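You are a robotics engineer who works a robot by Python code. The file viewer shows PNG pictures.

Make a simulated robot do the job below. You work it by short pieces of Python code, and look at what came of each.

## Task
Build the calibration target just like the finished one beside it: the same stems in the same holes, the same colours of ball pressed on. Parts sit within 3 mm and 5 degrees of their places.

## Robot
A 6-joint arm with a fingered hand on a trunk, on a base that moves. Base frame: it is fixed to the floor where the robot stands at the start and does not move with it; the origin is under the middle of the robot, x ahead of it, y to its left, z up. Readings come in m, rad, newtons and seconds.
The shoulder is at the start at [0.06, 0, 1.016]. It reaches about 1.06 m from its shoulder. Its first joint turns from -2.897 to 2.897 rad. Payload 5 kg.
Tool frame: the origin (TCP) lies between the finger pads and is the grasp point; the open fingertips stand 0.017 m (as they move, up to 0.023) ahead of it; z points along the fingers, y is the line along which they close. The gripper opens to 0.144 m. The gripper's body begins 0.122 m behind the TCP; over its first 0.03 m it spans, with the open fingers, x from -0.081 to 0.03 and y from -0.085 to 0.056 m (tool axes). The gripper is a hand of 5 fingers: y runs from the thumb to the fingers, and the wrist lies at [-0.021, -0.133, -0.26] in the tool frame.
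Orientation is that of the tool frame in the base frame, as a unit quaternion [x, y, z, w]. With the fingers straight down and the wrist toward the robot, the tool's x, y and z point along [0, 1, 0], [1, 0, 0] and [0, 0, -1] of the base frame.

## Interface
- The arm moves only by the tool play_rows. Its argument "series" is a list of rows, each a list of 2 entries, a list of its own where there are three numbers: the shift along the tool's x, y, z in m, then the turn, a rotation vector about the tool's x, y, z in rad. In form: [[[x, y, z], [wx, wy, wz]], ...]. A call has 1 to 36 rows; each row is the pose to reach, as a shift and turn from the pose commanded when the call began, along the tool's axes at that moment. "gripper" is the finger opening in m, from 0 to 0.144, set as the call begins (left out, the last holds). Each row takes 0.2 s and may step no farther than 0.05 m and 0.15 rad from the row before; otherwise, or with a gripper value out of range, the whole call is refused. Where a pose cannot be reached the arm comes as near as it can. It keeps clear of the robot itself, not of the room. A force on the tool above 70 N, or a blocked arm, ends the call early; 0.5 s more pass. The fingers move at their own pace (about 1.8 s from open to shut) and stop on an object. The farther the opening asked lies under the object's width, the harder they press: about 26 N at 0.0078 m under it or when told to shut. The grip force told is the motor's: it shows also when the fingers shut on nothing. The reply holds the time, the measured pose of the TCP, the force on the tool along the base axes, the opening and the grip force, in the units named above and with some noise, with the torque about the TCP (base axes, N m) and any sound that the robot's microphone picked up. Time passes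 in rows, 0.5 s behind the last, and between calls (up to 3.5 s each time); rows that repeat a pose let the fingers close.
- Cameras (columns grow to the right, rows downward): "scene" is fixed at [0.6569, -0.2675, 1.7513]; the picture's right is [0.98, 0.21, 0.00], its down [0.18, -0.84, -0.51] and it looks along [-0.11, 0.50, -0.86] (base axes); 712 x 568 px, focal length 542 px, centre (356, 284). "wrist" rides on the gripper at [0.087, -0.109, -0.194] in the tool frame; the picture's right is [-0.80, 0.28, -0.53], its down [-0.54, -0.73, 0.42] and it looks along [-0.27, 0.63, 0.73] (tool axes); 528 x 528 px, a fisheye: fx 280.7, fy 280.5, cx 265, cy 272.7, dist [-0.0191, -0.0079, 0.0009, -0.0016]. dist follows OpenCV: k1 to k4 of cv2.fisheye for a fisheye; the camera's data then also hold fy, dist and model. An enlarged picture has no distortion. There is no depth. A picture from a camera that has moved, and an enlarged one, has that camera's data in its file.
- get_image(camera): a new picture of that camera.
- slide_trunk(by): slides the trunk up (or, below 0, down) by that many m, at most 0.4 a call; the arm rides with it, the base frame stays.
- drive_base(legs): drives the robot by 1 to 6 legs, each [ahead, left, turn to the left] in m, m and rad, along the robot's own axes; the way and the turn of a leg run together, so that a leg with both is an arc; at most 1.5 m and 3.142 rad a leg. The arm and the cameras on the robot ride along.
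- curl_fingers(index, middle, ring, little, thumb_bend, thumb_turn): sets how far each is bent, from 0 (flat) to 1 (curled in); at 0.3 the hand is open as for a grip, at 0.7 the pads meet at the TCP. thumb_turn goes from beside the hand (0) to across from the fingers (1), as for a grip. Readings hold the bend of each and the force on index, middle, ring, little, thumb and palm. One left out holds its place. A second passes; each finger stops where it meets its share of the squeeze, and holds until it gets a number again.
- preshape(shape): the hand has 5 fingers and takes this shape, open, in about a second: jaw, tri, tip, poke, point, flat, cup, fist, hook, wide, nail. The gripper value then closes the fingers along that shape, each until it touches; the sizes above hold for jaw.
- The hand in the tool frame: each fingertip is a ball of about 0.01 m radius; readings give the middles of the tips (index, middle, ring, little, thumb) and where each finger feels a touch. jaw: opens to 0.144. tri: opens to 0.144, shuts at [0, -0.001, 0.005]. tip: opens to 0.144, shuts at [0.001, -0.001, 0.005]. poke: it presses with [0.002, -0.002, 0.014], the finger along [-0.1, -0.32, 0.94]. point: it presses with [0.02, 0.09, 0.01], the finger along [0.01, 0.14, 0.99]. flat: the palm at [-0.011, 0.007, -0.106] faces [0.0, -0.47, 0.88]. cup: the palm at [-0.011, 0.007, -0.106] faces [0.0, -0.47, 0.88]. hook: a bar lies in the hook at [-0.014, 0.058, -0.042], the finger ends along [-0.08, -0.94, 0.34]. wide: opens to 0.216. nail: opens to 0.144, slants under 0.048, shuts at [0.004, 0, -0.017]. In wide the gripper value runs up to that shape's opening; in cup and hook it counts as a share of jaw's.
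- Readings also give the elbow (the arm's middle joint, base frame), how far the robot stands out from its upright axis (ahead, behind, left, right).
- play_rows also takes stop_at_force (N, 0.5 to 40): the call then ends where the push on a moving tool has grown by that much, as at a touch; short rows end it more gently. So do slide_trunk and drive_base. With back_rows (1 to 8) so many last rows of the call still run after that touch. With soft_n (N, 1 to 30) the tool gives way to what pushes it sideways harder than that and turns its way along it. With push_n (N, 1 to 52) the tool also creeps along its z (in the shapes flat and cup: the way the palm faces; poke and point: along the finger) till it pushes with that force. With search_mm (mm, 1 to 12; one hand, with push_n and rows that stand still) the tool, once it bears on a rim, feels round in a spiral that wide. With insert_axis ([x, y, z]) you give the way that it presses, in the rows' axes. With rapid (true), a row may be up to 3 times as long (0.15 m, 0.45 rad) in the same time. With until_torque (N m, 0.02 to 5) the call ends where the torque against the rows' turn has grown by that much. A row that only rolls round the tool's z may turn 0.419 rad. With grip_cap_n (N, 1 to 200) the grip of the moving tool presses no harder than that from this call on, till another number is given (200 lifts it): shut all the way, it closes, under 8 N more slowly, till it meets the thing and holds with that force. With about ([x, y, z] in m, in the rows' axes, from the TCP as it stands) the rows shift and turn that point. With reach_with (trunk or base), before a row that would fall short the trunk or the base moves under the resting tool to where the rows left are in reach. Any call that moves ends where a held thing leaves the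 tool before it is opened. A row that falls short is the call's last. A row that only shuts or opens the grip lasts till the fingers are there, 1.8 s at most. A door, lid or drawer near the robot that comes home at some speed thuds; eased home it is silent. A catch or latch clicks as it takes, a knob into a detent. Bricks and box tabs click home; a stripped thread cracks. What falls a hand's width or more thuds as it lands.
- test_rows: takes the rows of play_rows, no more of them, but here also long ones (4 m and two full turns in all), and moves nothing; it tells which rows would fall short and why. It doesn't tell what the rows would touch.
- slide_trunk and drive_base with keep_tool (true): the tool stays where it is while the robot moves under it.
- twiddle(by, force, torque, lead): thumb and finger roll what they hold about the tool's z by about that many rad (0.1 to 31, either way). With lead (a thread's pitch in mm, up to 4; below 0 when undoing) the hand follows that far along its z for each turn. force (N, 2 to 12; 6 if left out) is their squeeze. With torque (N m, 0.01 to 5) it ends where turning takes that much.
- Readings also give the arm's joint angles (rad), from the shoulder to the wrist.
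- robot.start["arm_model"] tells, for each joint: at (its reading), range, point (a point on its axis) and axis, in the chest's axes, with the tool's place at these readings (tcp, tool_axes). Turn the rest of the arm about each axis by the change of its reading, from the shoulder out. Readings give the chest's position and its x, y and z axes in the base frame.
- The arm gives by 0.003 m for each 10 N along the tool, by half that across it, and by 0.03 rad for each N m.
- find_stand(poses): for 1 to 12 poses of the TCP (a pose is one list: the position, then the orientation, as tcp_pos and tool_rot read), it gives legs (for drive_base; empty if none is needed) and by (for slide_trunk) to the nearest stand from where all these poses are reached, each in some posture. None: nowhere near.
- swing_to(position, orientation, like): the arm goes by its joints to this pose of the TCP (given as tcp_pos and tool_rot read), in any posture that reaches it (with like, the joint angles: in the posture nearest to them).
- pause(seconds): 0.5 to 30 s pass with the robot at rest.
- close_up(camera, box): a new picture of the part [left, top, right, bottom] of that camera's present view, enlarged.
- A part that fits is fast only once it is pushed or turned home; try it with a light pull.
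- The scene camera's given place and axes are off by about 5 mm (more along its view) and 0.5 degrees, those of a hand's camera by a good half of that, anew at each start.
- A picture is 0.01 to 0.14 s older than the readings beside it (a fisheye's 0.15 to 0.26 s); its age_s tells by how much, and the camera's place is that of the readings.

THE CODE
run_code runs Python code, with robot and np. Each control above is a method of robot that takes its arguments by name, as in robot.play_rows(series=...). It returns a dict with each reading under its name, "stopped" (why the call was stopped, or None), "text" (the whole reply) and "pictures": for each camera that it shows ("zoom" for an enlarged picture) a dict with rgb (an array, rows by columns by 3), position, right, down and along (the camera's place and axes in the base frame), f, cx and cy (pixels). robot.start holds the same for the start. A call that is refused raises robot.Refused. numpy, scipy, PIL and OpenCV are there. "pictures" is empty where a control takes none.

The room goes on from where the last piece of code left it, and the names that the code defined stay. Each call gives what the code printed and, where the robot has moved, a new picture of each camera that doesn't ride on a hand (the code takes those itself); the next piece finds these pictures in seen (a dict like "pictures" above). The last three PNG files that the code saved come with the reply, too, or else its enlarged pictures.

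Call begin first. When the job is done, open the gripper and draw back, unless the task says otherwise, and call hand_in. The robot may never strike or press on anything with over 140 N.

Request:
begin()

```text
The code runs in /workdir/runs/start0.
t: 0.0
tcp_pos: [0.5313, -0.0879, 1.0657]
tool_rot: [0.707, 0.707, 0.0, 0.0]
contact_force: [-0.6, 0.1, 0.2]
ft_torque: [0.04, 0.01, 0.01]
finger_gap: 0.1436
gripper_force: 0.1
shape: jaw
bend: [0.3, 0.3, 0.3, 0.3, 0.3, 0.97]
finger forces: [0.2, 0.0, 0.0, 0.0, 0.0, 0.0]
fingertips: [[0.0094, 0.08, 0.004], [-0.016, 0.0816, 0.0059], [-0.04, 0.0836, -0.0005], [-0.0608, 0.0796, -0.026], [0.0002, -0.0831, 0.0033]]
joint angles: [0.312, -0.267, 0.0, 2.033, 0.031, 0.899, -0.682]
elbow: [0.0077, 0.019, 1.3669]
trunk travel left (down, up): [-0.425, 0.165]
robot x, y, heading: [-0.0003, -0.002, 0.002]
stands out: [0.639, 0.319, 0.319, 0.319]
chest position: [0.0002, 0.0004, 1.0159]
chest axes: [[1.0, 0.0, -0.0004], [0.0, 1.0, -0.0002], [0.0004, 0.0002, 1.0]]
at 0 s; pictures: scene
```

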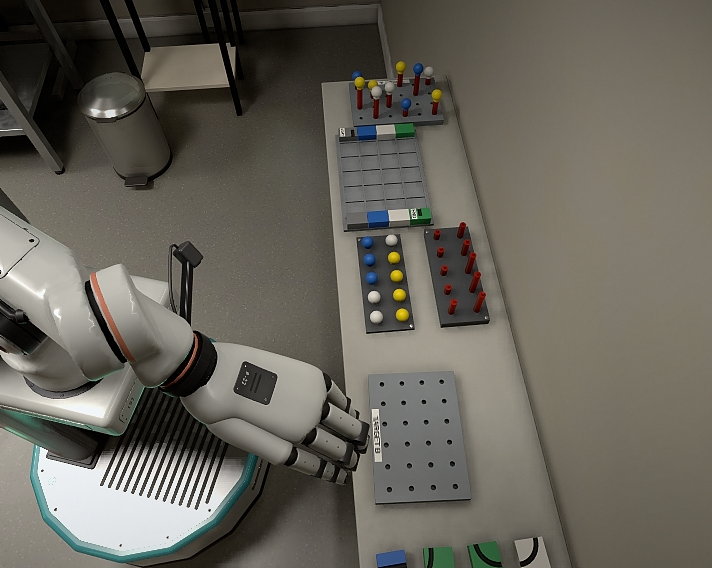

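```python
import json
from PIL import Image
print({k:v for k,v in robot.start.items() if k not in('pictures','text')})
def save(p,name):
    Image.fromarray(p['rgb']).save(name)
for n,b in [('a',[335,45,465,145]),('b',[345,210,505,345]),('c',[350,360,500,515])]:
    r=robot.close_up(camera='scene',box=b)
    p=r['pictures']['zoom']
    print({k:v for k,v in p.items() if k!='rgb'},p['rgb'].shape)
    save(p,n+'.png')
```

```text
{'stopped': None, 't': 0.0, 'tcp_pos': [0.5313, -0.0879, 1.0657], 'tool_rot': [0.707, 0.707, 0.0, 0.0], 'contact_force': [-0.6, 0.1, 0.2], 'ft_torque': [0.04, 0.01, 0.01], 'finger_gap': 0.1436, 'gripper_force': 0.1, 'shape': 'jaw', 'bend': [0.3, 0.3, 0.3, 0.3, 0.3, 0.97], 'finger forces': [0.2, 0.0, 0.0, 0.0, 0.0, 0.0], 'fingertips': [[0.0094, 0.08, 0.004], [-0.016, 0.0816, 0.0059], [-0.04, 0.0836, -0.0005], [-0.0608, 0.0796, -0.026], [0.0002, -0.0831, 0.0033]], 'joint angles': [0.312, -0.267, 0.0, 2.033, 0.031, 0.899, -0.682], 'elbow': [0.0077, 0.019, 1.3669], 'trunk travel left (down, up)': [-0.425, 0.165], 'robot x, y, heading': [-0.0003, -0.002, 0.002], 'stands out': [0.639, 0.319, 0.319, 0.319], 'chest position': [0.0002, 0.0004, 1.0159], 'chest axes': [[1.0, 0.0, -0.0004], [0.0, 1.0, -0.0002], [0.0004, 0.0002, 1.0]], 'arm_model': {'at': [0.31172, -0.26616, 0.0, 2.03261, 0.03107, 0.8985, -0.68277], 'range': [[-2.86234, 2.86234], [-1.46608, 2.05949], [0.0, 0.0], [0.03491, 2.56563], [-2.86234, 2.86234], [-2.86234, 2.86234], [-3.00197, 3.00197]], 'point': [[0.0597, -0.0002, -0.1714], [0.0596, -0.0002, 0.0003], [0.033, 0.0083, 0.1026], [0.0068, 0.0167, 0.3518], [0.1366, -0.0252, 0.3647], [0.3971, -0.1091, 0.3106], [0.4393, -0.1091, 0.2547]], 'axis': [[0.0004, 0.0002, -1.0], [0.3066, 0.9518, 0.0003], [0.0, 0.0, 0.0], [0.3066, 0.9518, 0.0003], [0.9338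, -0.3008, -0.194], [0.7374, 0.6718, -0.0703], [0.6021, 0.0, -0.7984]], 'slides': [False, False, False, False, False, False, False], 'tcp': [0.5306, -0.0877, 0.0505], 'tool_axes': [[0.0001, 1.0, 0.0001], [1.0, -0.0001, 0.0004], [0.0004, 0.0001, -1.0]]}}
{'position': array([ 0.6569, -0.2675,  1.7513]), 'right': array([0.977 , 0.2135, 0.    ]), 'down': array([ 0.1833, -0.839 , -0.5124]), 'along': array([-0.1094,  0.5006, -0.8588]), 'f': 2965.8, 'cx': 115.0, 'cy': 1319.1, 'age_s': 0.031} (568, 712, 3)
{'position': array([ 0.6569, -0.2675,  1.7513]), 'right': array([0.977 , 0.2135, 0.    ]), 'down': array([ 0.1833, -0.839 , -0.5124]), 'along': array([-0.1094,  0.5006, -0.8588]), 'f': 2278.4, 'cx': 65.7, 'cy': 311.3, 'age_s': 0.031} (568, 712, 3)
{'position': array([ 0.6569, -0.2675,  1.7513]), 'right': array([0.977 , 0.2135, 0.    ]), 'down': array([ 0.1833, -0.839 , -0.5124]), 'along': array([-0.1094,  0.5006, -0.8588]), 'f': 1984.4, 'cx': 103.1, 'cy': -278.5, 'age_s': 0.031} (568, 712, 3)
at 0 s; pictures: a.png, b.png, c.png
```

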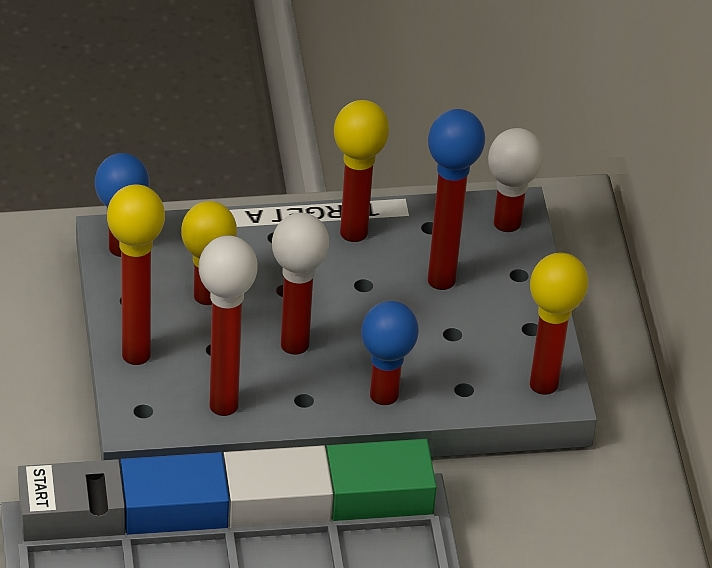

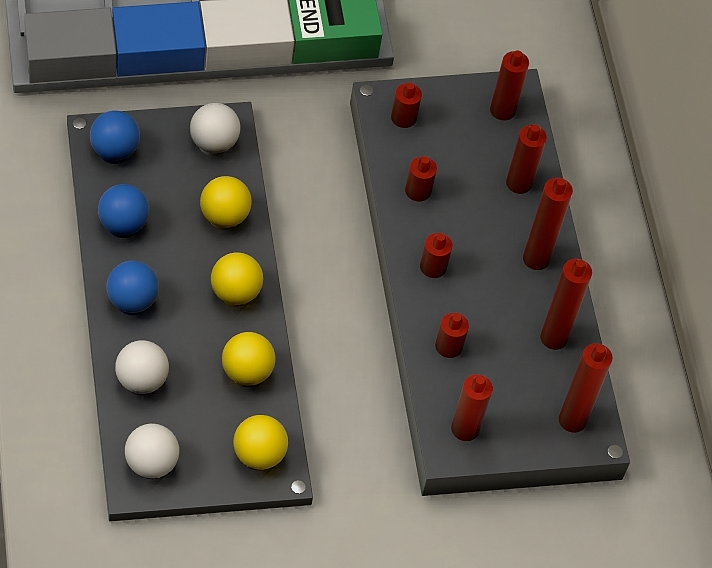

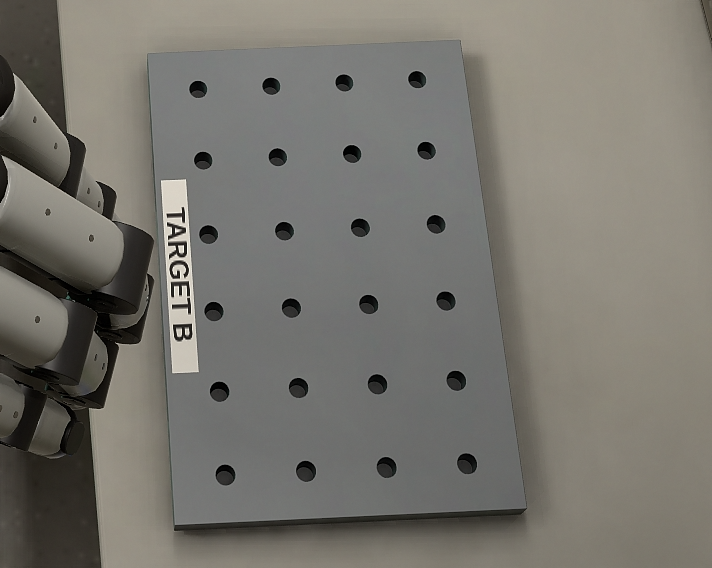

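```python
r=robot.get_image(camera='wrist'); p=r['pictures']['wrist']; print({k:v for k,v in p.items() if k!='rgb'}); save(p,'w.png')
for n,b in [('a',[340,55,400,130]),('b',[390,55,450,130])]:
    r=robot.close_up(camera='scene',box=b)
    p=r['pictures']['zoom']
    print({k:v for k,v in p.items() if k!='rgb'},p['rgb'].shape)
    save(p,n+'.png')
```

```text
{'position': array([ 4.2250e-01, -1.2000e-03,  1.2605e+00]), 'right': array([ 0.2848, -0.7961,  0.5339]), 'down': array([-0.7248, -0.5434, -0.4236]), 'along': array([ 0.6274, -0.2663, -0.7318]), 'f': 280.7, 'cx': 265.0, 'cy': 272.7, 'fy': 280.5, 'dist': array([-0.0191, -0.0079,  0.0009, -0.0016]), 'model': 'fisheye', 'age_s': 0.227}
{'position': array([ 0.6569, -0.2675,  1.7513]), 'right': array([0.977 , 0.2135, 0.    ]), 'down': array([ 0.1833, -0.839 , -0.5124]), 'along': array([-0.1094,  0.5006, -0.8588]), 'f': 4101.1, 'cx': 250.0, 'cy': 1734.3, 'age_s': 0.031} (568, 712, 3)
{'position': array([ 0.6569, -0.2675,  1.7513]), 'right': array([0.977 , 0.2135, 0.    ]), 'down': array([ 0.1833, -0.839 , -0.5124]), 'along': array([-0.1094,  0.5006, -0.8588]), 'f': 4101.1, 'cx': -128.7, 'cy': 1734.3, 'age_s': 0.031} (568, 712, 3)
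at 0 s; pictures: w.png, a.png, b.png
```

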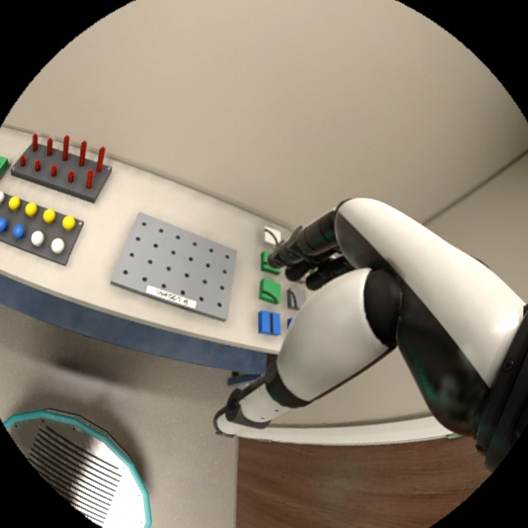

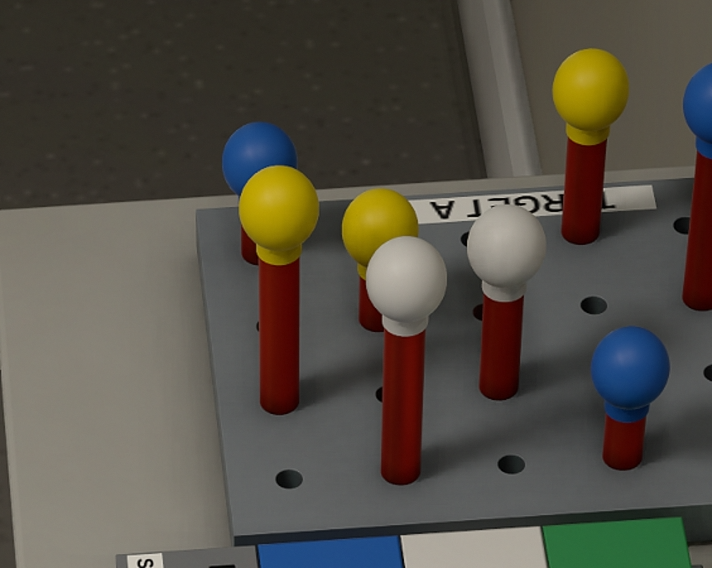

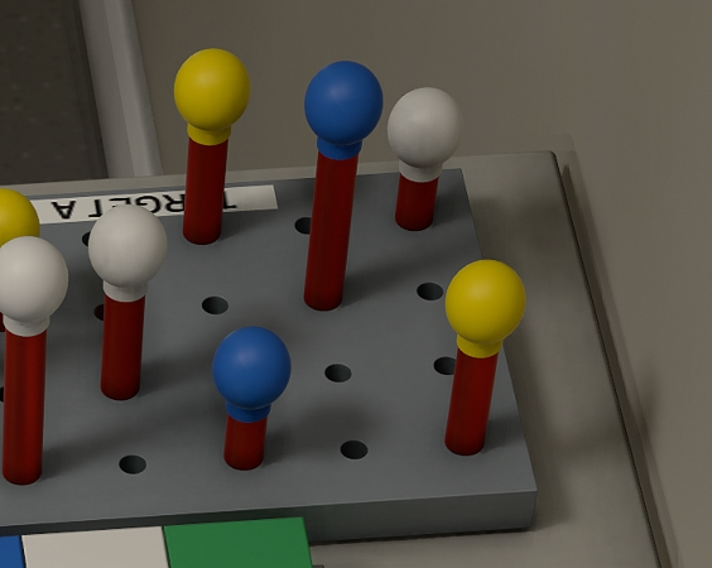

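```python
import cv2
from scipy.spatial.transform import Rotation as Rot
from scipy.optimize import least_squares
np.set_printoptions(precision=4,suppress=True,linewidth=150)
def camR(p): return np.array([p['right'],p['down'],p['along']]).T
def rayc(p,uv):
    uv=np.atleast_2d(np.array(uv,float))
    if p.get('model')=='fisheye':
        K=np.array([[p['f'],0,p['cx']],[0,p['fy'],p['cy']],[0,0,1]])
        n=cv2.fisheye.undistortPoints(uv.reshape(-1,1,2),K,np.array(p['dist'],float)).reshape(-1,2)
    else:
        n=(uv-[p['cx'],p['cy']])/p['f']
    d=np.c_[n,np.ones(len(n))]
    return d/np.linalg.norm(d,axis=1)[:,None]
def ray(p,uv): return rayc(p,uv)@camR(p).T
def proj(p,X):
    X=np.atleast_2d(np.array(X,float)); c=(X-p['position'])@camR(p)
    if p.get('model')=='fisheye':
        r=np.hypot(c[:,0],c[:,1]); th=np.arctan2(r,c[:,2]); k=p['dist']
        td=th*(1+k[0]*th**2+k[1]*th**4+k[2]*th**6+k[3]*th**8)
        return np.c_[p['f']*td*c[:,0]/r+p['cx'],p['fy']*td*c[:,1]/r+p['cy']]
    return c[:,:2]/c[:,2:]*p['f']+[p['cx'],p['cy']]
def onz(p,uv,z):
    d=ray(p,uv); return p['position']+d*((z-p['position'][2])/d[:,2])[:,None]
def tri(obs):
    A=np.zeros((3,3));b=np.zeros(3)
    for p,uv in obs:
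        d=ray(p,uv)[0];M=np.eye(3)-np.outer(d,d);A+=M;b+=M@p['position']
    return np.linalg.solve(A,b)
zB=robot.close_up(camera='scene',box=[350,360,500,515])['pictures']['zoom']
wB=robot.close_up(camera='wrist',box=[100,200,250,330])['pictures']['zoom']
print({k:v for k,v in wB.items() if k!='rgb'})
save(wB,'w.png')
```

```text
{'position': array([ 0.4225, -0.0012,  1.2605]), 'right': array([ 0.2848, -0.7961,  0.5339]), 'down': array([-0.7248, -0.5434, -0.4236]), 'along': array([ 0.6274, -0.2663, -0.7318]), 'f': 824.9, 'cx': 572.0, 'cy': 291.8, 'age_s': 0.227}
at 0 s; pictures: w.png
```

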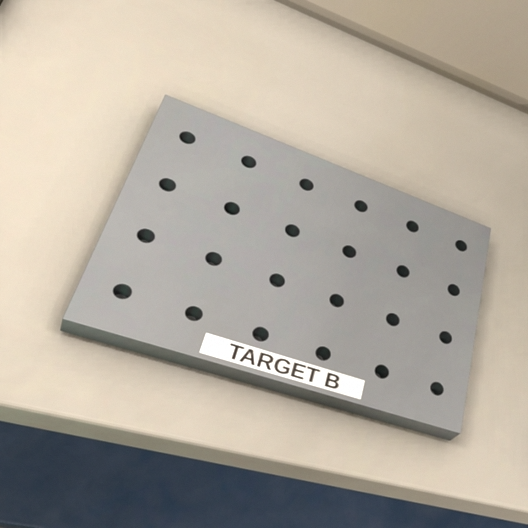

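```python
def blob(p,uv,r=14):
    g=p['rgb'].astype(float).mean(2);u,v=int(round(uv[0])),int(round(uv[1]))
    w=g[max(v-r,0):v+r+1,max(u-r,0):u+r+1]
    bg=np.median(np.r_[w[0],w[-1],w[:,0],w[:,-1]]); 
    lo=np.percentile(w,12)
    a=np.clip((bg*0.88-w)/(bg*0.88-bg*0.55),0,1)
    yy,xx=np.mgrid[:w.shape[0],:w.shape[1]]
    return np.array([(a*xx).sum()/a.sum()+max(u-r,0),(a*yy).sum()/a.sum()+max(v-r,0)]),a.sum()
def gridpx(p,corners,r):
    # corners: (r0,c0),(r3,c0),(r0,c5),(r3,c5)
    H=cv2.getPerspectiveTransform(np.float32([[0,0],[3,0],[0,5],[3,5]]),np.float32(corners))
    out={}
    for i in range(4):
        for j in range(6):
            q=H@[i,j,1];out[i,j]=blob(p,q[:2]/q[2],r)[0]
    return out
gs=gridpx(zB,[[225,475],[467,464],[198,89],[417,79]],14)
gw=gridpx(wB,[[437,388],[461,245],[122,291],[187,137]],13)
H3={k:tri([(zB,gs[k]),(wB,gw[k])]) for k in gs}
for k in H3: print(k,H3[k],proj(zB,H3[k])[0]-gs[k])
```

```text
(0, 0) [ 0.6729 -0.0984  0.8251] [-4.9656  5.307 ]
(0, 1) [ 0.6638 -0.0639  0.8246] [-4.9378  5.6858]
(0, 2) [ 0.6547 -0.0293  0.8241] [-4.8835  6.1264]
(0, 3) [0.6456 0.0053 0.8232] [-4.701   6.5246]
(0, 4) [0.6365 0.0401 0.8222] [-4.4319  6.9199]
(0, 5) [0.6275 0.0752 0.8209] [-4.0506  7.2712]
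(1, 0) [ 0.7077 -0.0891  0.8243] [-4.5798  5.5012]
(1, 1) [ 0.6986 -0.0546  0.8238] [-4.5316  5.8758]
(1, 2) [ 0.6896 -0.0199  0.8232] [-4.4283  6.2709]
(1, 3) [0.6805 0.0148 0.8224] [-4.261   6.6823]
(1, 4) [0.6715 0.0497 0.8213] [-3.9679  7.0207]
(1, 5) [0.6625 0.0848 0.8202] [-3.561   7.2744]
(2, 0) [ 0.7426 -0.0799  0.8237] [-4.2644  5.7114]
(2, 1) [ 0.7335 -0.0452  0.8232] [-4.1594  6.0302]
(2, 2) [ 0.7245 -0.0105  0.8224] [-4.0308  6.3956]
(2, 3) [0.7155 0.0243 0.8216] [-3.7956  6.697 ]
(2, 4) [0.7065 0.0592 0.8208] [-3.5107  7.0045]
(2, 5) [0.6975 0.0944 0.8196] [-3.1336  7.2394]
(3, 0) [ 0.7776 -0.0705  0.8231] [-3.8663  5.7643]
(3, 1) [ 0.7685 -0.0358  0.8225] [-3.7669  6.0854]
(3, 2) [ 0.7595 -0.0011  0.8219] [-3.5924  6.3726]
(3, 3) [0.7505 0.0338 0.8211] [-3.4124  6.7296]
(3, 4) [0.7416 0.0688 0.8201] [-3.0875  6.9227]
(3, 5) [0.7326 0.104  0.8192] [-2.7484  7.1543]
at 0 s; pictures: none, as the robot has not moved
```

```python
def show(r,keys=('t','tcp_pos','tool_rot','contact_force','ft_torque','finger_gap','gripper_force','finger forces','stopped')):
    print({k:r.get(k) for k in keys})
Z=[[0,0,0],[0,0,0]]
r=robot.preshape(shape='tip'); print(r['text'])
for g in (0.05,0.03,0.012):
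    r=robot.play_rows(series=[Z]*3,gripper=g); print(g,r['finger_gap'],r['bend'],r['fingertips'])
print(r['text'])
p=robot.get_image(camera='wrist')['pictures']['wrist'];save(p,'w.png')
p=robot.close_up(camera='scene',box=[230,330,430,530])['pictures']['zoom'];save(p,'a.png')
```

```text
t: 0.9
tcp_pos: [0.5312, -0.0878, 1.0658]
tool_rot: [0.708, 0.707, 0.0, 0.0]
contact_force: [-0.4, -0.6, 0.1]
ft_torque: [0.02, -0.01, -0.03]
finger_gap: 0.1397
gripper_force: 0.0
shape: tip
bend: [0.32, 0.9, 0.94, 0.92, 0.31, 0.97]
finger forces: [0.0, 0.0, 0.0, 0.1, 0.1, 0.0]
fingertips: [[0.0002, 0.0758, 0.0056], [-0.0126, -0.0045, -0.0595], [-0.037, -0.0114, -0.0758], [-0.0527, -0.0127, -0.0797], [0.0002, -0.0831, 0.0033]]
joint angles: [0.311, -0.267, 0.0, 2.033, 0.03, 0.897, -0.679]
elbow: [0.0077, 0.019, 1.3669]
trunk travel left (down, up): [-0.425, 0.165]
robot x, y, heading: [-0.0003, -0.002, 0.002]
stands out: [0.621, 0.319, 0.319, 0.319]
chest position: [0.0001, 0.0004, 1.0159]
chest axes: [[1.0, 0.0, -0.0003], [0.0, 1.0, -0.0002], [0.0003, 0.0002, 1.0]]
0.05 0.0486 [0.56, 0.93, 0.95, 0.96, 0.56, 1.0] [[-0.0001, 0.0352, 0.0059], [-0.013, -0.0053, -0.0663], [-0.0353, -0.0095, -0.0781], [-0.0523, -0.0119, -0.087], [-0.0001, -0.0362, 0.0042]]
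0.03 0.028 [0.61, 0.93, 0.95, 0.96, 0.62, 1.0] [[-0.0004, 0.0231, 0.0057], [-0.011, -0.0054, -0.0664], [-0.0353, -0.0102, -0.0781], [-0.0522, -0.0113, -0.0875], [-0.0004, -0.0261, 0.004]]
0.012 0.0125 [0.66, 0.93, 0.95, 0.96, 0.67, 1.0] [[0.0013, 0.0152, 0.0059], [-0.011, -0.0054, -0.0664], [-0.0367, -0.0103, -0.0781], [-0.0522, -0.0113, -0.0875], [-0.0002, -0.0171, 0.0045]]
t: 6.5
tcp_pos: [0.5315, -0.0878, 1.0654]
tool_rot: [0.707, 0.707, 0.0, 0.0]
contact_force: [0.1, 0.2, -0.3]
mean force: [-0.12, -0.24, 0.12]
ft_torque: [-0.01, 0.02, -0.02]
finger_gap: 0.0125
gripper_force: 0.0
shape: tip
bend: [0.66, 0.93, 0.95, 0.96, 0.67, 1.0]
finger forces: [0.0, 0.0, 0.0, 0.0, 0.0, 0.1]
fingertips: [[0.0013, 0.0152, 0.0059], [-0.011, -0.0054, -0.0664], [-0.0367, -0.0103, -0.0781], [-0.0522, -0.0113, -0.0875], [-0.0002, -0.0171, 0.0045]]
joint angles: [0.311, -0.265, 0.0, 2.033, 0.03, 0.897, -0.681]
elbow: [0.0119, 0.0166, 1.3697]
joints allow a turn about the tool's z of: [2.618, -1.745]
trunk travel left (down, up): [-0.425, 0.165]
robot x, y, heading: [-0.0003, -0.002, 0.002]
stands out: [0.592, 0.319, 0.319, 0.319]
chest position: [0.0002, 0.0004, 1.0159]
chest axes: [[1.0, 0.0, -0.0004], [0.0, 1.0, -0.0002], [0.0004, 0.0002, 1.0]]
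at 6 s; pictures: scene, w.png, a.png
```

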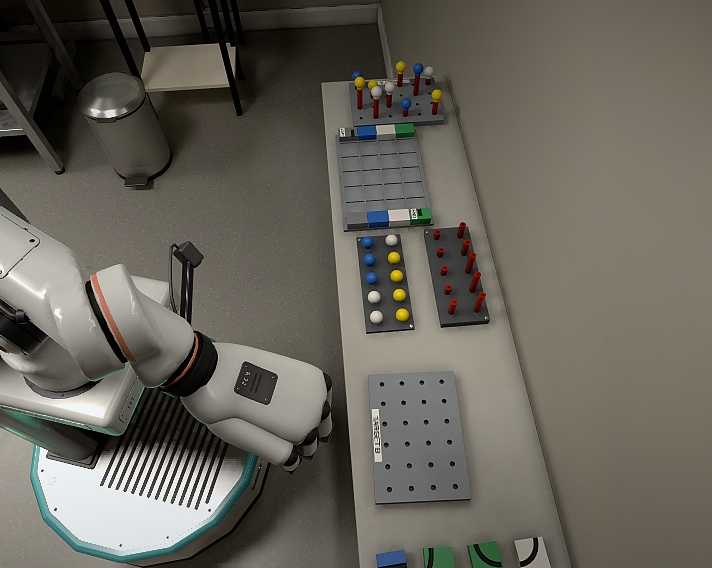

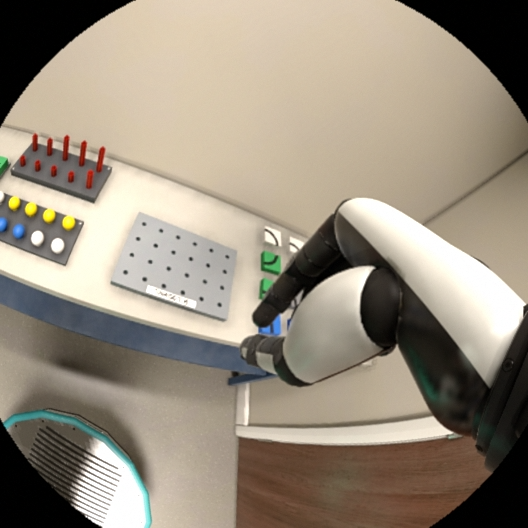

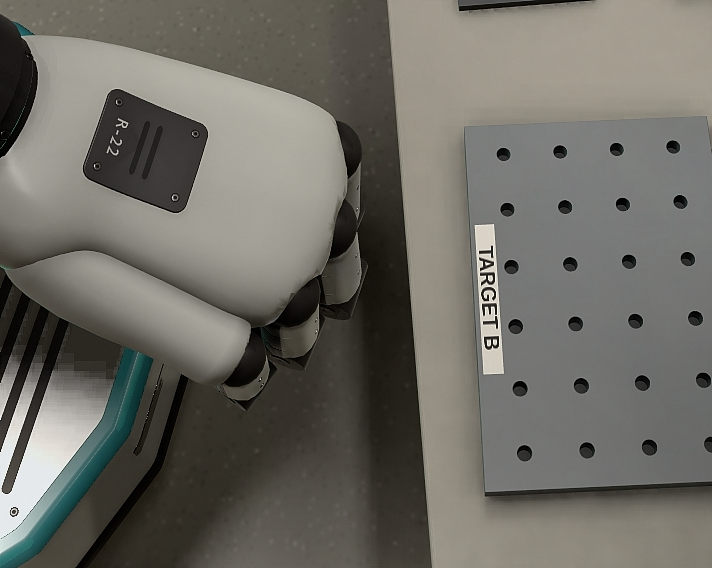

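```python
last={'r':r}
def pose():
    r=last['r']; return np.array(r['tcp_pos']),Rot.from_quat(r['tool_rot']).as_matrix()
def Rdown(yaw):
    return Rot.from_euler('z',yaw,degrees=True).as_matrix()@np.array([[0,1,0],[1,0,0],[0,0,-1.]])
def play(series,**kw):
    r=robot.play_rows(series=[[list(map(float,a)),list(map(float,b))] for a,b in series],**kw); last['r']=r
    if r['stopped']: print('STOPPED:',r['stopped'])
    return r
def rows_to(P,R=None,step=0.03,rstep=0.1,hold=1):
    p0,R0=pose()
    if R is None: R=R0
    d=R0.T@(np.array(P)-p0); w=Rot.from_matrix(R0.T@R).as_rotvec()
    n=max(1,int(np.ceil(max(np.linalg.norm(d)/step,np.linalg.norm(w)/rstep))))
    return [[d*(i+1)/n,w*(i+1)/n] for i in range(n)]+[[d,w]]*hold
def go(P,R=None,step=0.03,rstep=0.1,hold=2,**kw):
    return play(rows_to(P,R,step,rstep,hold),**kw)
zT=robot.close_up(camera='scene',box=[345,210,505,345])['pictures']['zoom']
print('stem bases',onz(zT,[[405,118],[419,192],[434,268],[450,348],[467,431],[504,110],[520,184],[537,260],[555,339],[573,422]],0.825))
print('balls',onz(zT,[[114,136],[123,209],[132,287],[142,367],[152,451],[215,127],[226,201],[237,278],[248,358],[260,442]],0.83))
print(robot.test_rows(series=[[list(map(float,a)),list(map(float,b))] for a,b in rows_to([0.70,0.0,0.98],Rdown(14.7))])['text'])
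```

```text
stem bases [[0.6802 0.4182 0.825 ]
 [0.6931 0.3756 0.825 ]
 [0.706  0.3337 0.825 ]
 [0.7192 0.2913 0.825 ]
 [0.7325 0.2493 0.825 ]
 [0.7279 0.4337 0.825 ]
 [0.7408 0.3909 0.825 ]
 [0.7537 0.3487 0.825 ]
 [0.7668 0.3067 0.825 ]
 [0.7796 0.2643 0.825 ]]
balls [[0.5413 0.373  0.83  ]
 [0.5543 0.3318 0.83  ]
 [0.5674 0.2893 0.83  ]
 [0.5806 0.2477 0.83  ]
 [0.5936 0.2057 0.83  ]
 [0.589  0.389  0.83  ]
 [0.6022 0.347  0.83  ]
 [0.6151 0.3049 0.83  ]
 [0.6278 0.2629 0.83  ]
 [0.6408 0.2207 0.83  ]]
every row is in reach
fingertips at the last pose, as now bent (base frame): [[0.714, 0.005, 0.975], [0.698, -0.013, 1.048], [0.699, -0.037, 1.059], [0.702, -0.053, 1.069], [0.683, -0.004, 0.977]]
at 6 s; pictures: scene, 017_zoom.png
```

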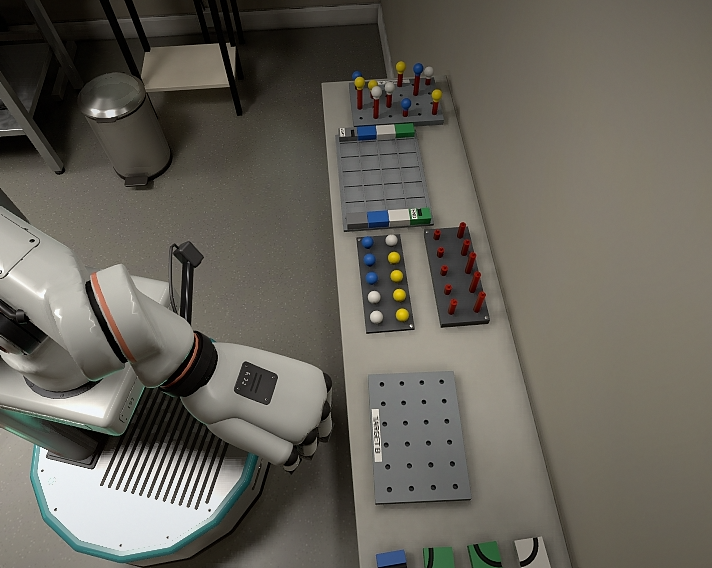

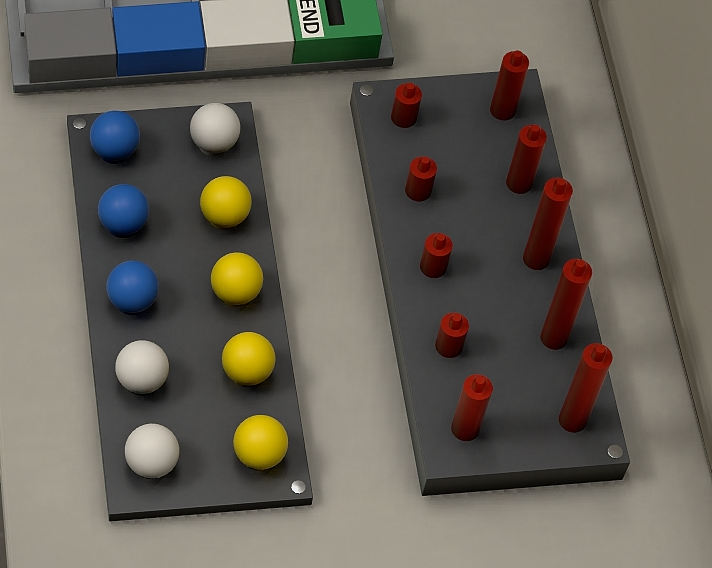

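```python
views=[]
def wz(box):
    r=robot.close_up(camera='wrist',box=[int(b) for b in box]); p=r['pictures']['zoom']
    return p
def wimg():
    r=robot.get_image(camera='wrist'); return r['pictures']['wrist'],r
def boxfor(p,X,m=12):
    uv=proj(p,X); lo=uv.min(0)-m; hi=uv.max(0)+m
    c=(lo+hi)/2; s=min((hi-lo).max()/2,263)
    c=np.clip(c,s,528-s)
    return [c[0]-s,c[1]-s,c[0]+s,c[1]+s]
HA=np.array([H3[k] for k in sorted(H3)])
r=go([0.70,-0.10,0.93],Rdown(14.7)); show(r)
p,rr=wimg(); print(rr.keys()); save(p,'w.png')
z=wz(boxfor(p,HA)); save(z,'a.png'); print({k:v for k,v in z.items() if k!='rgb'}); print({k:v for k,v in p.items() if k!='rgb'})
```

```text
{'t': 9.2, 'tcp_pos': [0.6996, -0.1001, 0.9312], 'tool_rot': [0.611, 0.791, -0.002, -0.002], 'contact_force': [0.1, 0.6, 0.1], 'ft_torque': [0.03, -0.01, -0.03], 'finger_gap': 0.0124, 'gripper_force': 0.2, 'finger forces': [0.1, 0.0, 0.0, 0.1, 0.0, 0.0], 'stopped': None}
dict_keys(['stopped', 'text', 'taken', 'pictures'])
{'position': array([ 0.5725, -0.0458,  1.1277]), 'right': array([ 0.4789, -0.6993,  0.5307]), 'down': array([-0.5682, -0.7077, -0.4199]), 'along': array([ 0.6691, -0.1004, -0.7362]), 'f': 539.4, 'cx': 574.1, 'cy': 202.2, 'age_s': 0.226}
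{'position': array([ 0.5725, -0.0458,  1.1277]), 'right': array([ 0.4789, -0.6993,  0.5307]), 'down': array([-0.5682, -0.7077, -0.4199]), 'along': array([ 0.6691, -0.1004, -0.7362]), 'f': 280.7, 'cx': 265.0, 'cy': 272.7, 'fy': 280.5, 'dist': array([-0.0191, -0.0079,  0.0009, -0.0016]), 'model': 'fisheye', 'age_s': 0.226}
at 9 s; pictures: scene, w.png, a.png
```

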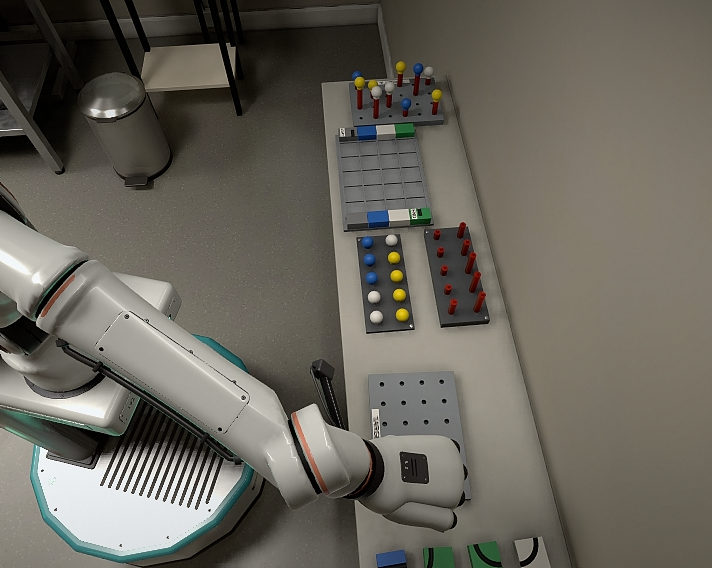

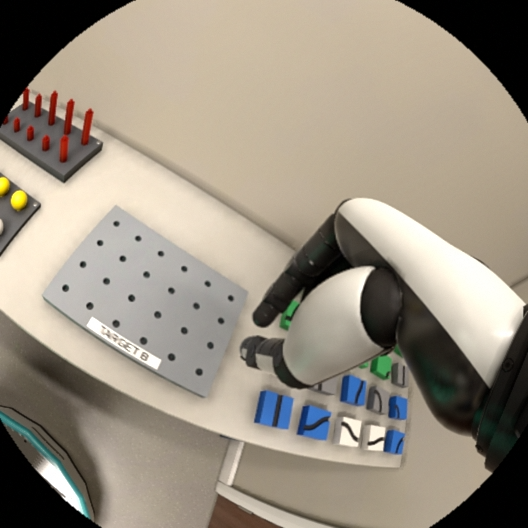

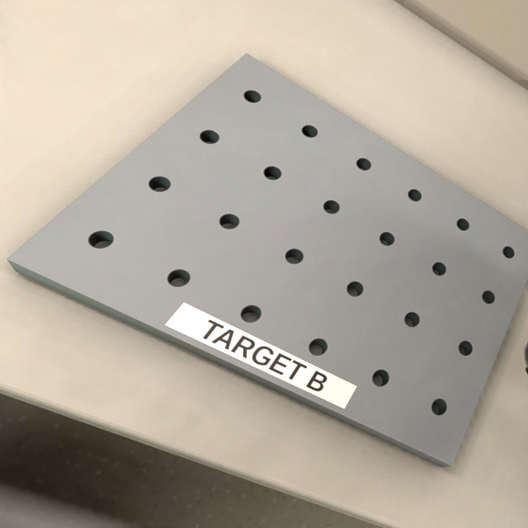

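```python
def hole_px(p,X,rad=0.004):
    # centre of a dark hole near the projected X; None if not clean
    uv=proj(p,X)[0]; ring=proj(p,X+rad*np.c_[np.cos(np.arange(16)*np.pi/8),np.sin(np.arange(16)*np.pi/8),np.zeros(16)])
    a0=cv2.contourArea(ring.astype(np.float32)); r=int(np.abs(ring-uv).max()*2.6)+3
    u,v=int(round(uv[0])),int(round(uv[1])); Hh,W=p['rgb'].shape[:2]
    if u-r<0 or v-r<0 or u+r>=W or v+r>=Hh: return None
    w=p['rgb'][v-r:v+r+1,u-r:u+r+1].astype(np.float32).mean(2)
    S=4; w=cv2.resize(w,None,fx=S,fy=S,interpolation=cv2.INTER_CUBIC)
    bg=np.median(w); m=(w<bg*0.72).astype(np.uint8)
    cs,_=cv2.findContours(m,cv2.RETR_EXTERNAL,cv2.CHAIN_APPROX_NONE); best=None
    for c in cs:
        h=cv2.convexHull(c); M=cv2.moments(h); a=M['m00']/S/S
        if not(0.55*a0<a<1.6*a0): continue
        if c.min()==0 or c.max()>=w.shape[0]-1: continue
        if cv2.contourArea(c)<0.93*M['m00']: continue
        q=(np.array([M['m10'],M['m01']])/M['m00']+0.5)/S-0.5+[u-r,v-r]
        d=np.linalg.norm(q-uv)
        if best is None or d<best[0]: best=(d,q,a/a0)
    return None if best is None else best[1:]
keys=sorted(H3)
def plateview():
    p,_=wimg(); z=wz(boxfor(p,HA)); obs={}
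    for k,X in zip(keys,HA):
        h=hole_px(z,X)
        if h is not None: obs[k]=h[0]
    views.append((z,obs,pose())); return z,obs
z,obs=plateview(); print(len(obs),np.mean([obs[k]-proj(z,H3[k])[0] for k in obs],0))
for P,yaw in [([0.74,-0.06,0.89],14.7),([0.72,-0.08,0.90],-20),([0.70,-0.10,0.98],-20),([0.76,-0.02,0.90],45),([0.77,0.02,0.92],70),([0.76,0.0,0.99],45)]:
    r=go(P,Rdown(yaw),hold=3); r=robot.pause(seconds=0.5); last['r']=r
    z,obs=plateview(); print(r['tcp_pos'],len(obs),np.mean([obs[k]-proj(z,H3[k])[0] for k in obs],0))
m=np.vstack([np.hstack([v[0]['rgb'] for v in views[1:4]]),np.hstack([v[0]['rgb'] for v in views[4:7]])]); Image.fromarray(m).save('a.png')
```

```text
24 [2.5727 8.6138]
[0.7388, -0.0584, 0.8887] 22 [0.4466 6.7633]
[0.7206, -0.0806, 0.9016] 23 [5.4161 3.5224]
[0.7013, -0.1005, 0.9809] 24 [5.522  6.8323]
[0.7593, -0.0197, 0.899] 24 [-2.3069  6.2836]
[0.7703, 0.0191, 0.9182] 24 [-4.6193  5.1564]
[0.7594, 0.0022, 0.9912] 24 [-3.4887  6.1316]
at 23 s; pictures: scene, a.png
```

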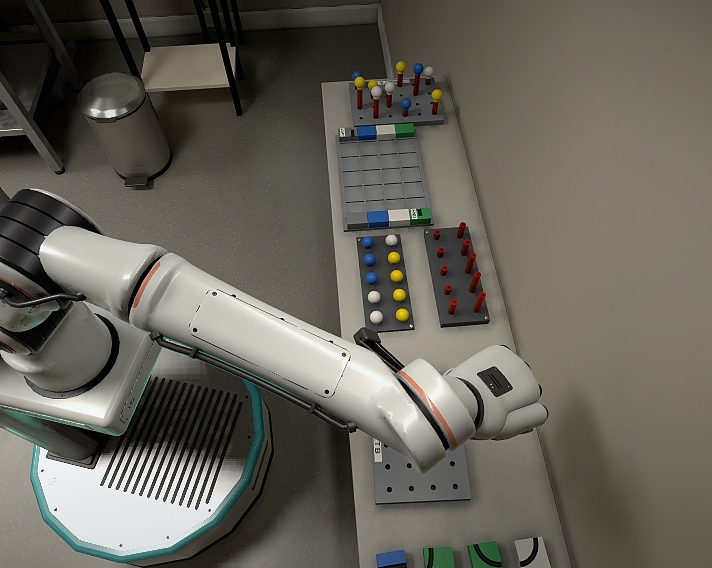

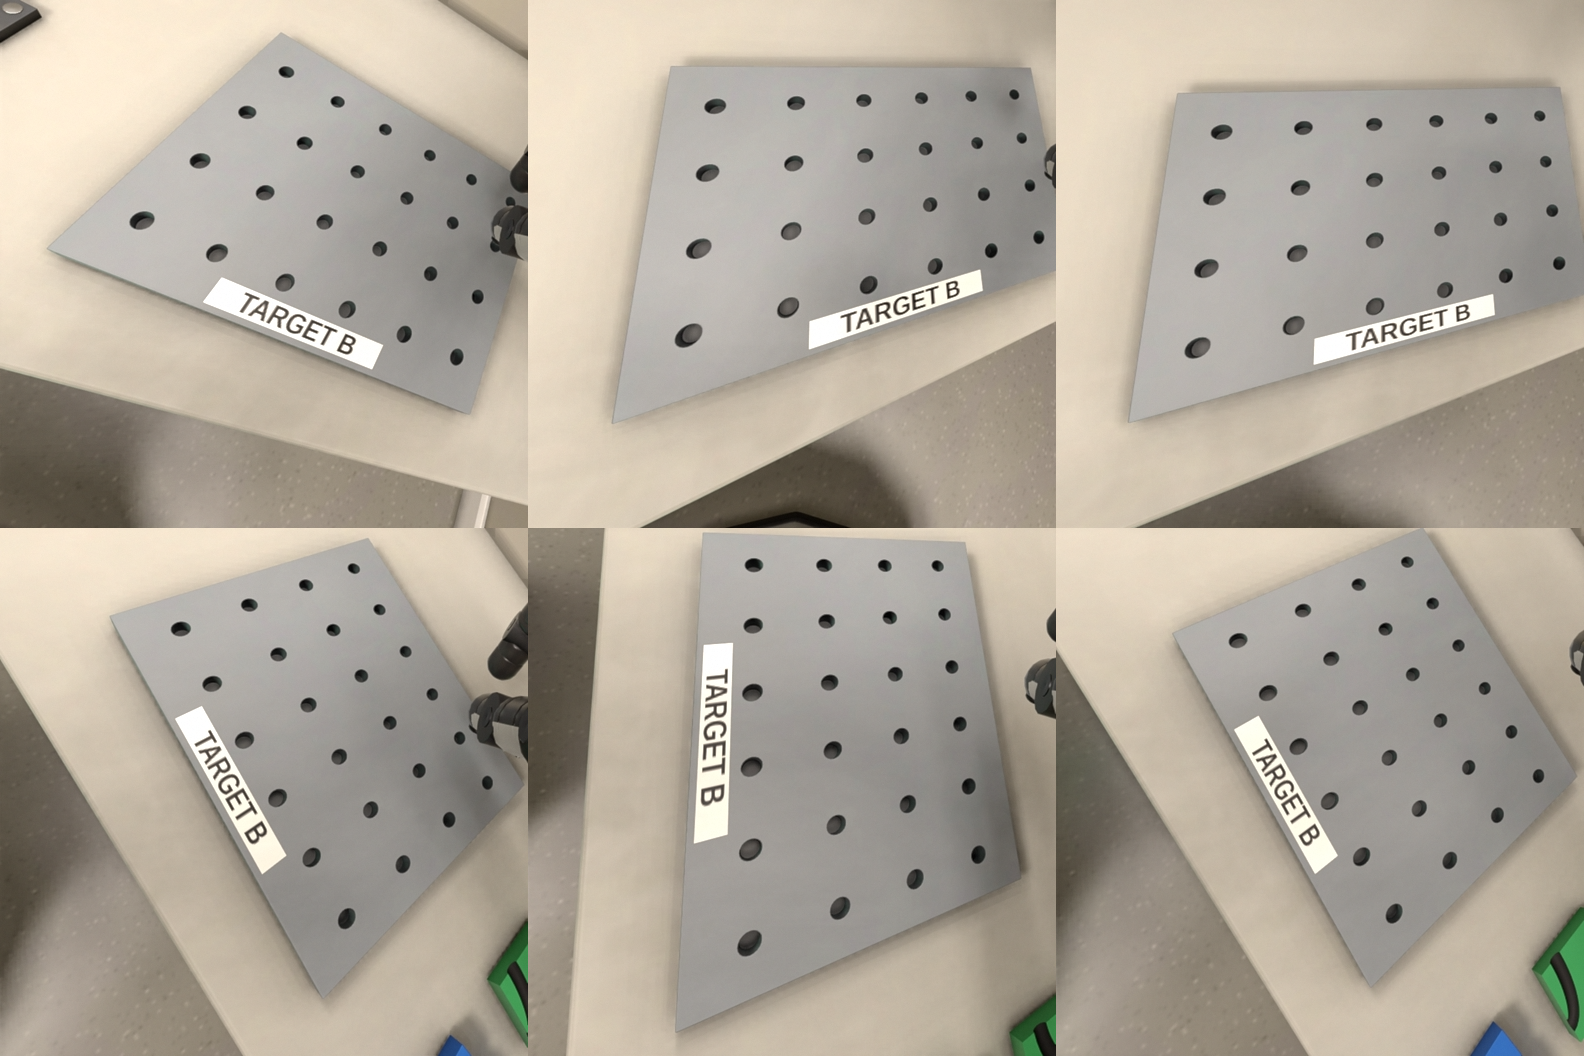

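```python
def corr(p,c):
    q=dict(p); R=camR(p); R2=R@Rot.from_rotvec(c[3:6]).as_matrix()
    q['position']=p['position']+R@c[:3]; q['right'],q['down'],q['along']=R2.T
    return q
def holeX(pl,k):
    a=pl[3]; ex=np.array([np.cos(a),np.sin(a),0]); ey=np.array([-np.sin(a),np.cos(a),0])
    return np.array(pl[:3])+pl[4]*((k[0]-1.5)*ex+(k[1]-2.5)*ey)
def res(x,vs):
    out=[]
    for z,obs,_ in vs:
        q=corr(z,x[:6]); ks=list(obs)
        out.append((proj(q,[holeX(x[6:],k) for k in ks])-np.array([obs[k] for k in ks])).ravel())
    return np.r_[np.concatenate(out),x[:3]/0.003*2,x[3:6]/0.005*2]
x0=np.r_[np.zeros(6),0.7025,0.002,0.822,np.radians(14.7),0.036]
s=least_squares(res,x0,args=(views,),x_scale=0.001); print(s.x,np.degrees(s.x[9]),np.sqrt(np.mean(s.fun**2)))
for v in views:
    e=res(s.x,[v])[:-6].reshape(-1,2); print(e.mean(0),e.std(0))
# per-view PnP
for v in views:
    f=lambda y:res(np.r_[y,s.x[6:]],[v])[:-6]
    t=least_squares(f,s.x[:6],x_scale=0.001); print(t.x*1000,np.sqrt(np.mean(t.fun**2)))
for z,_,(P,R) in views: print(R.T@(z['position']-P),Rot.from_matrix(R.T@camR(z)).as_rotvec())
```

```text
[-0.0016  0.0025 -0.0019  0.0087  0.0011 -0.0028  0.7002 -0.0007  0.8168  0.2718  0.0363] 15.572468209938897 0.714178826254546
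[-0.8792  0.4443] [0.4779 0.4541]
[0.6598 0.0436] [0.2031 0.1236]
[-0.1319  1.1216] [0.4411 0.3881]
[ 0.1446 -1.3685] [0.1363 0.3193]
[-0.116 -0.202] [0.1771 0.2268]
[-0.2232 -0.2176] [0.1771 0.2575]
[0.6868 0.2811] [0.0853 0.1712]
[-0.8925  0.8473  0.403   2.5885 -4.9215 -3.706 ] 0.01918139371405061
[ 0.3178  0.5076 -1.089   1.8333 -4.9492 -4.6696] 0.02281848499638706
[ 0.2169  1.3073 -1.6319  3.148  -4.8426 -4.0891] 0.0364359118883727
[-0.0002 -1.0768 -0.5862  1.3731 -3.9209 -4.8575] 0.03764851931846701
[-0.543   0.9104 -0.7103  3.4597 -4.1283 -4.1648] 0.035827030951795506
[ 0.2633  0.1725 -0.9936  1.7713 -5.7612 -3.493 ] 0.030253412503056406
[ 0.5909  0.6537 -0.8943  3.1991 -3.8221 -2.9436] 0.023431203151006445
[ 0.0848 -0.1104 -0.1958] [-0.61    0.8009  2.4839]
[ 0.0851 -0.1086 -0.1954] [-0.6087  0.7989  2.4835]
[ 0.0872 -0.108  -0.1943] [-0.6127  0.8002  2.4843]
[ 0.0848 -0.1115 -0.1945] [-0.6105  0.8006  2.4815]
[ 0.0863 -0.1098 -0.1954] [-0.6107  0.7982  2.4853]
[ 0.0866 -0.1105 -0.1953] [-0.6118  0.8012  2.4812]
[ 0.0871 -0.1116 -0.1961] [-0.6131  0.8008  2.4829]
at 23 s; pictures: none, as the robot has not moved
```

```python
CAL=s.x[:6].copy(); PL=s.x[6:].copy()
ST0=onz(zT,[[405,118],[419,192],[434,268],[450,348],[467,431],[504,110],[520,184],[537,260],[555,339],[573,422]],0.82)
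BL0=onz(zT,[[114,136],[123,209],[132,287],[142,367],[152,451],[215,127],[226,201],[237,278],[248,358],[260,442]],0.825)
def settle():
    r=robot.pause(seconds=0.5); last['r']=r; return r
tv=[]
def trayview():
    p,_=wimg()
    a=wz(boxfor(p,np.r_[ST0,ST0+[0,0,0.06]],14)); b=wz(boxfor(p,BL0,22)); tv.append((a,b,p)); return a,b,p
r=go([0.72,0.19,0.97],Rdown(15.5)); r=go([0.72,0.19,0.93]); show(settle())
a,b,p=trayview(); save(a,'a.png'); save(b,'b.png'); save(p,'w.png')
```

```text
{'t': 27.7, 'tcp_pos': [0.7188, 0.1889, 0.9287], 'tool_rot': [0.607, 0.795, 0.002, -0.001], 'contact_force': [-0.2, -0.6, 0.0], 'ft_torque': [0.0, 0.01, -0.02], 'finger_gap': 0.0125, 'gripper_force': 0.1, 'finger forces': [0.0, 0.0, 0.0, 0.0, 0.1, 0.0], 'stopped': None}
at 28 s; pictures: scene, a.png, b.png, w.png
```

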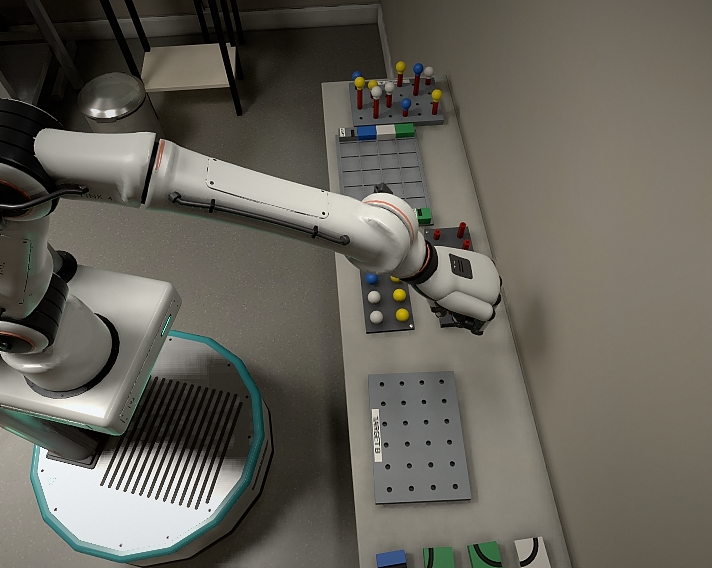

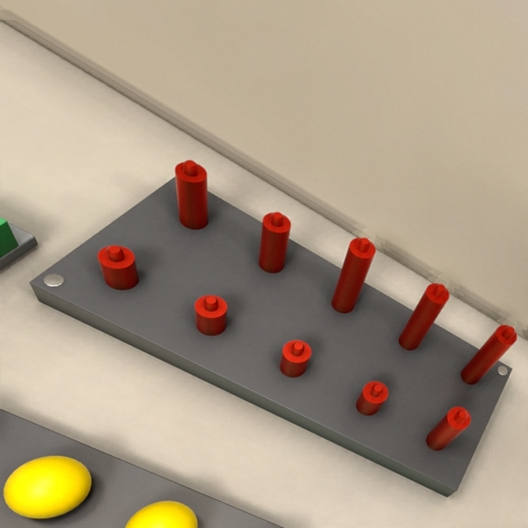

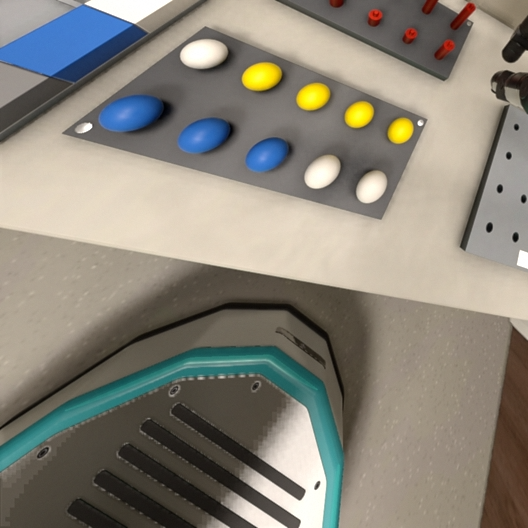

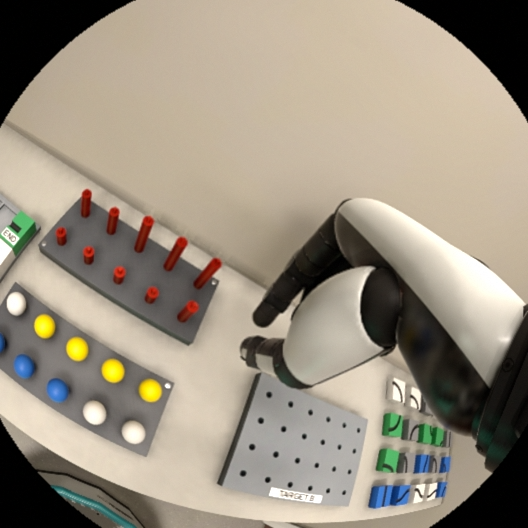

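```python
for P,yaw in [([0.70,0.20,0.94],-15),([0.74,0.28,0.94],50),([0.60,0.18,0.92],15.5),([0.56,0.15,0.92],-15),([0.62,0.25,0.92],50)]:
    r=go(P,Rdown(yaw),hold=3); settle(); trayview()
m=np.vstack([np.hstack([v[0]['rgb'] for v in tv[1:4]]),np.hstack([v[1]['rgb'] for v in tv[3:6]])]); Image.fromarray(m).save('a.png')
```

```text
at 42 s; pictures: scene, a.png
```

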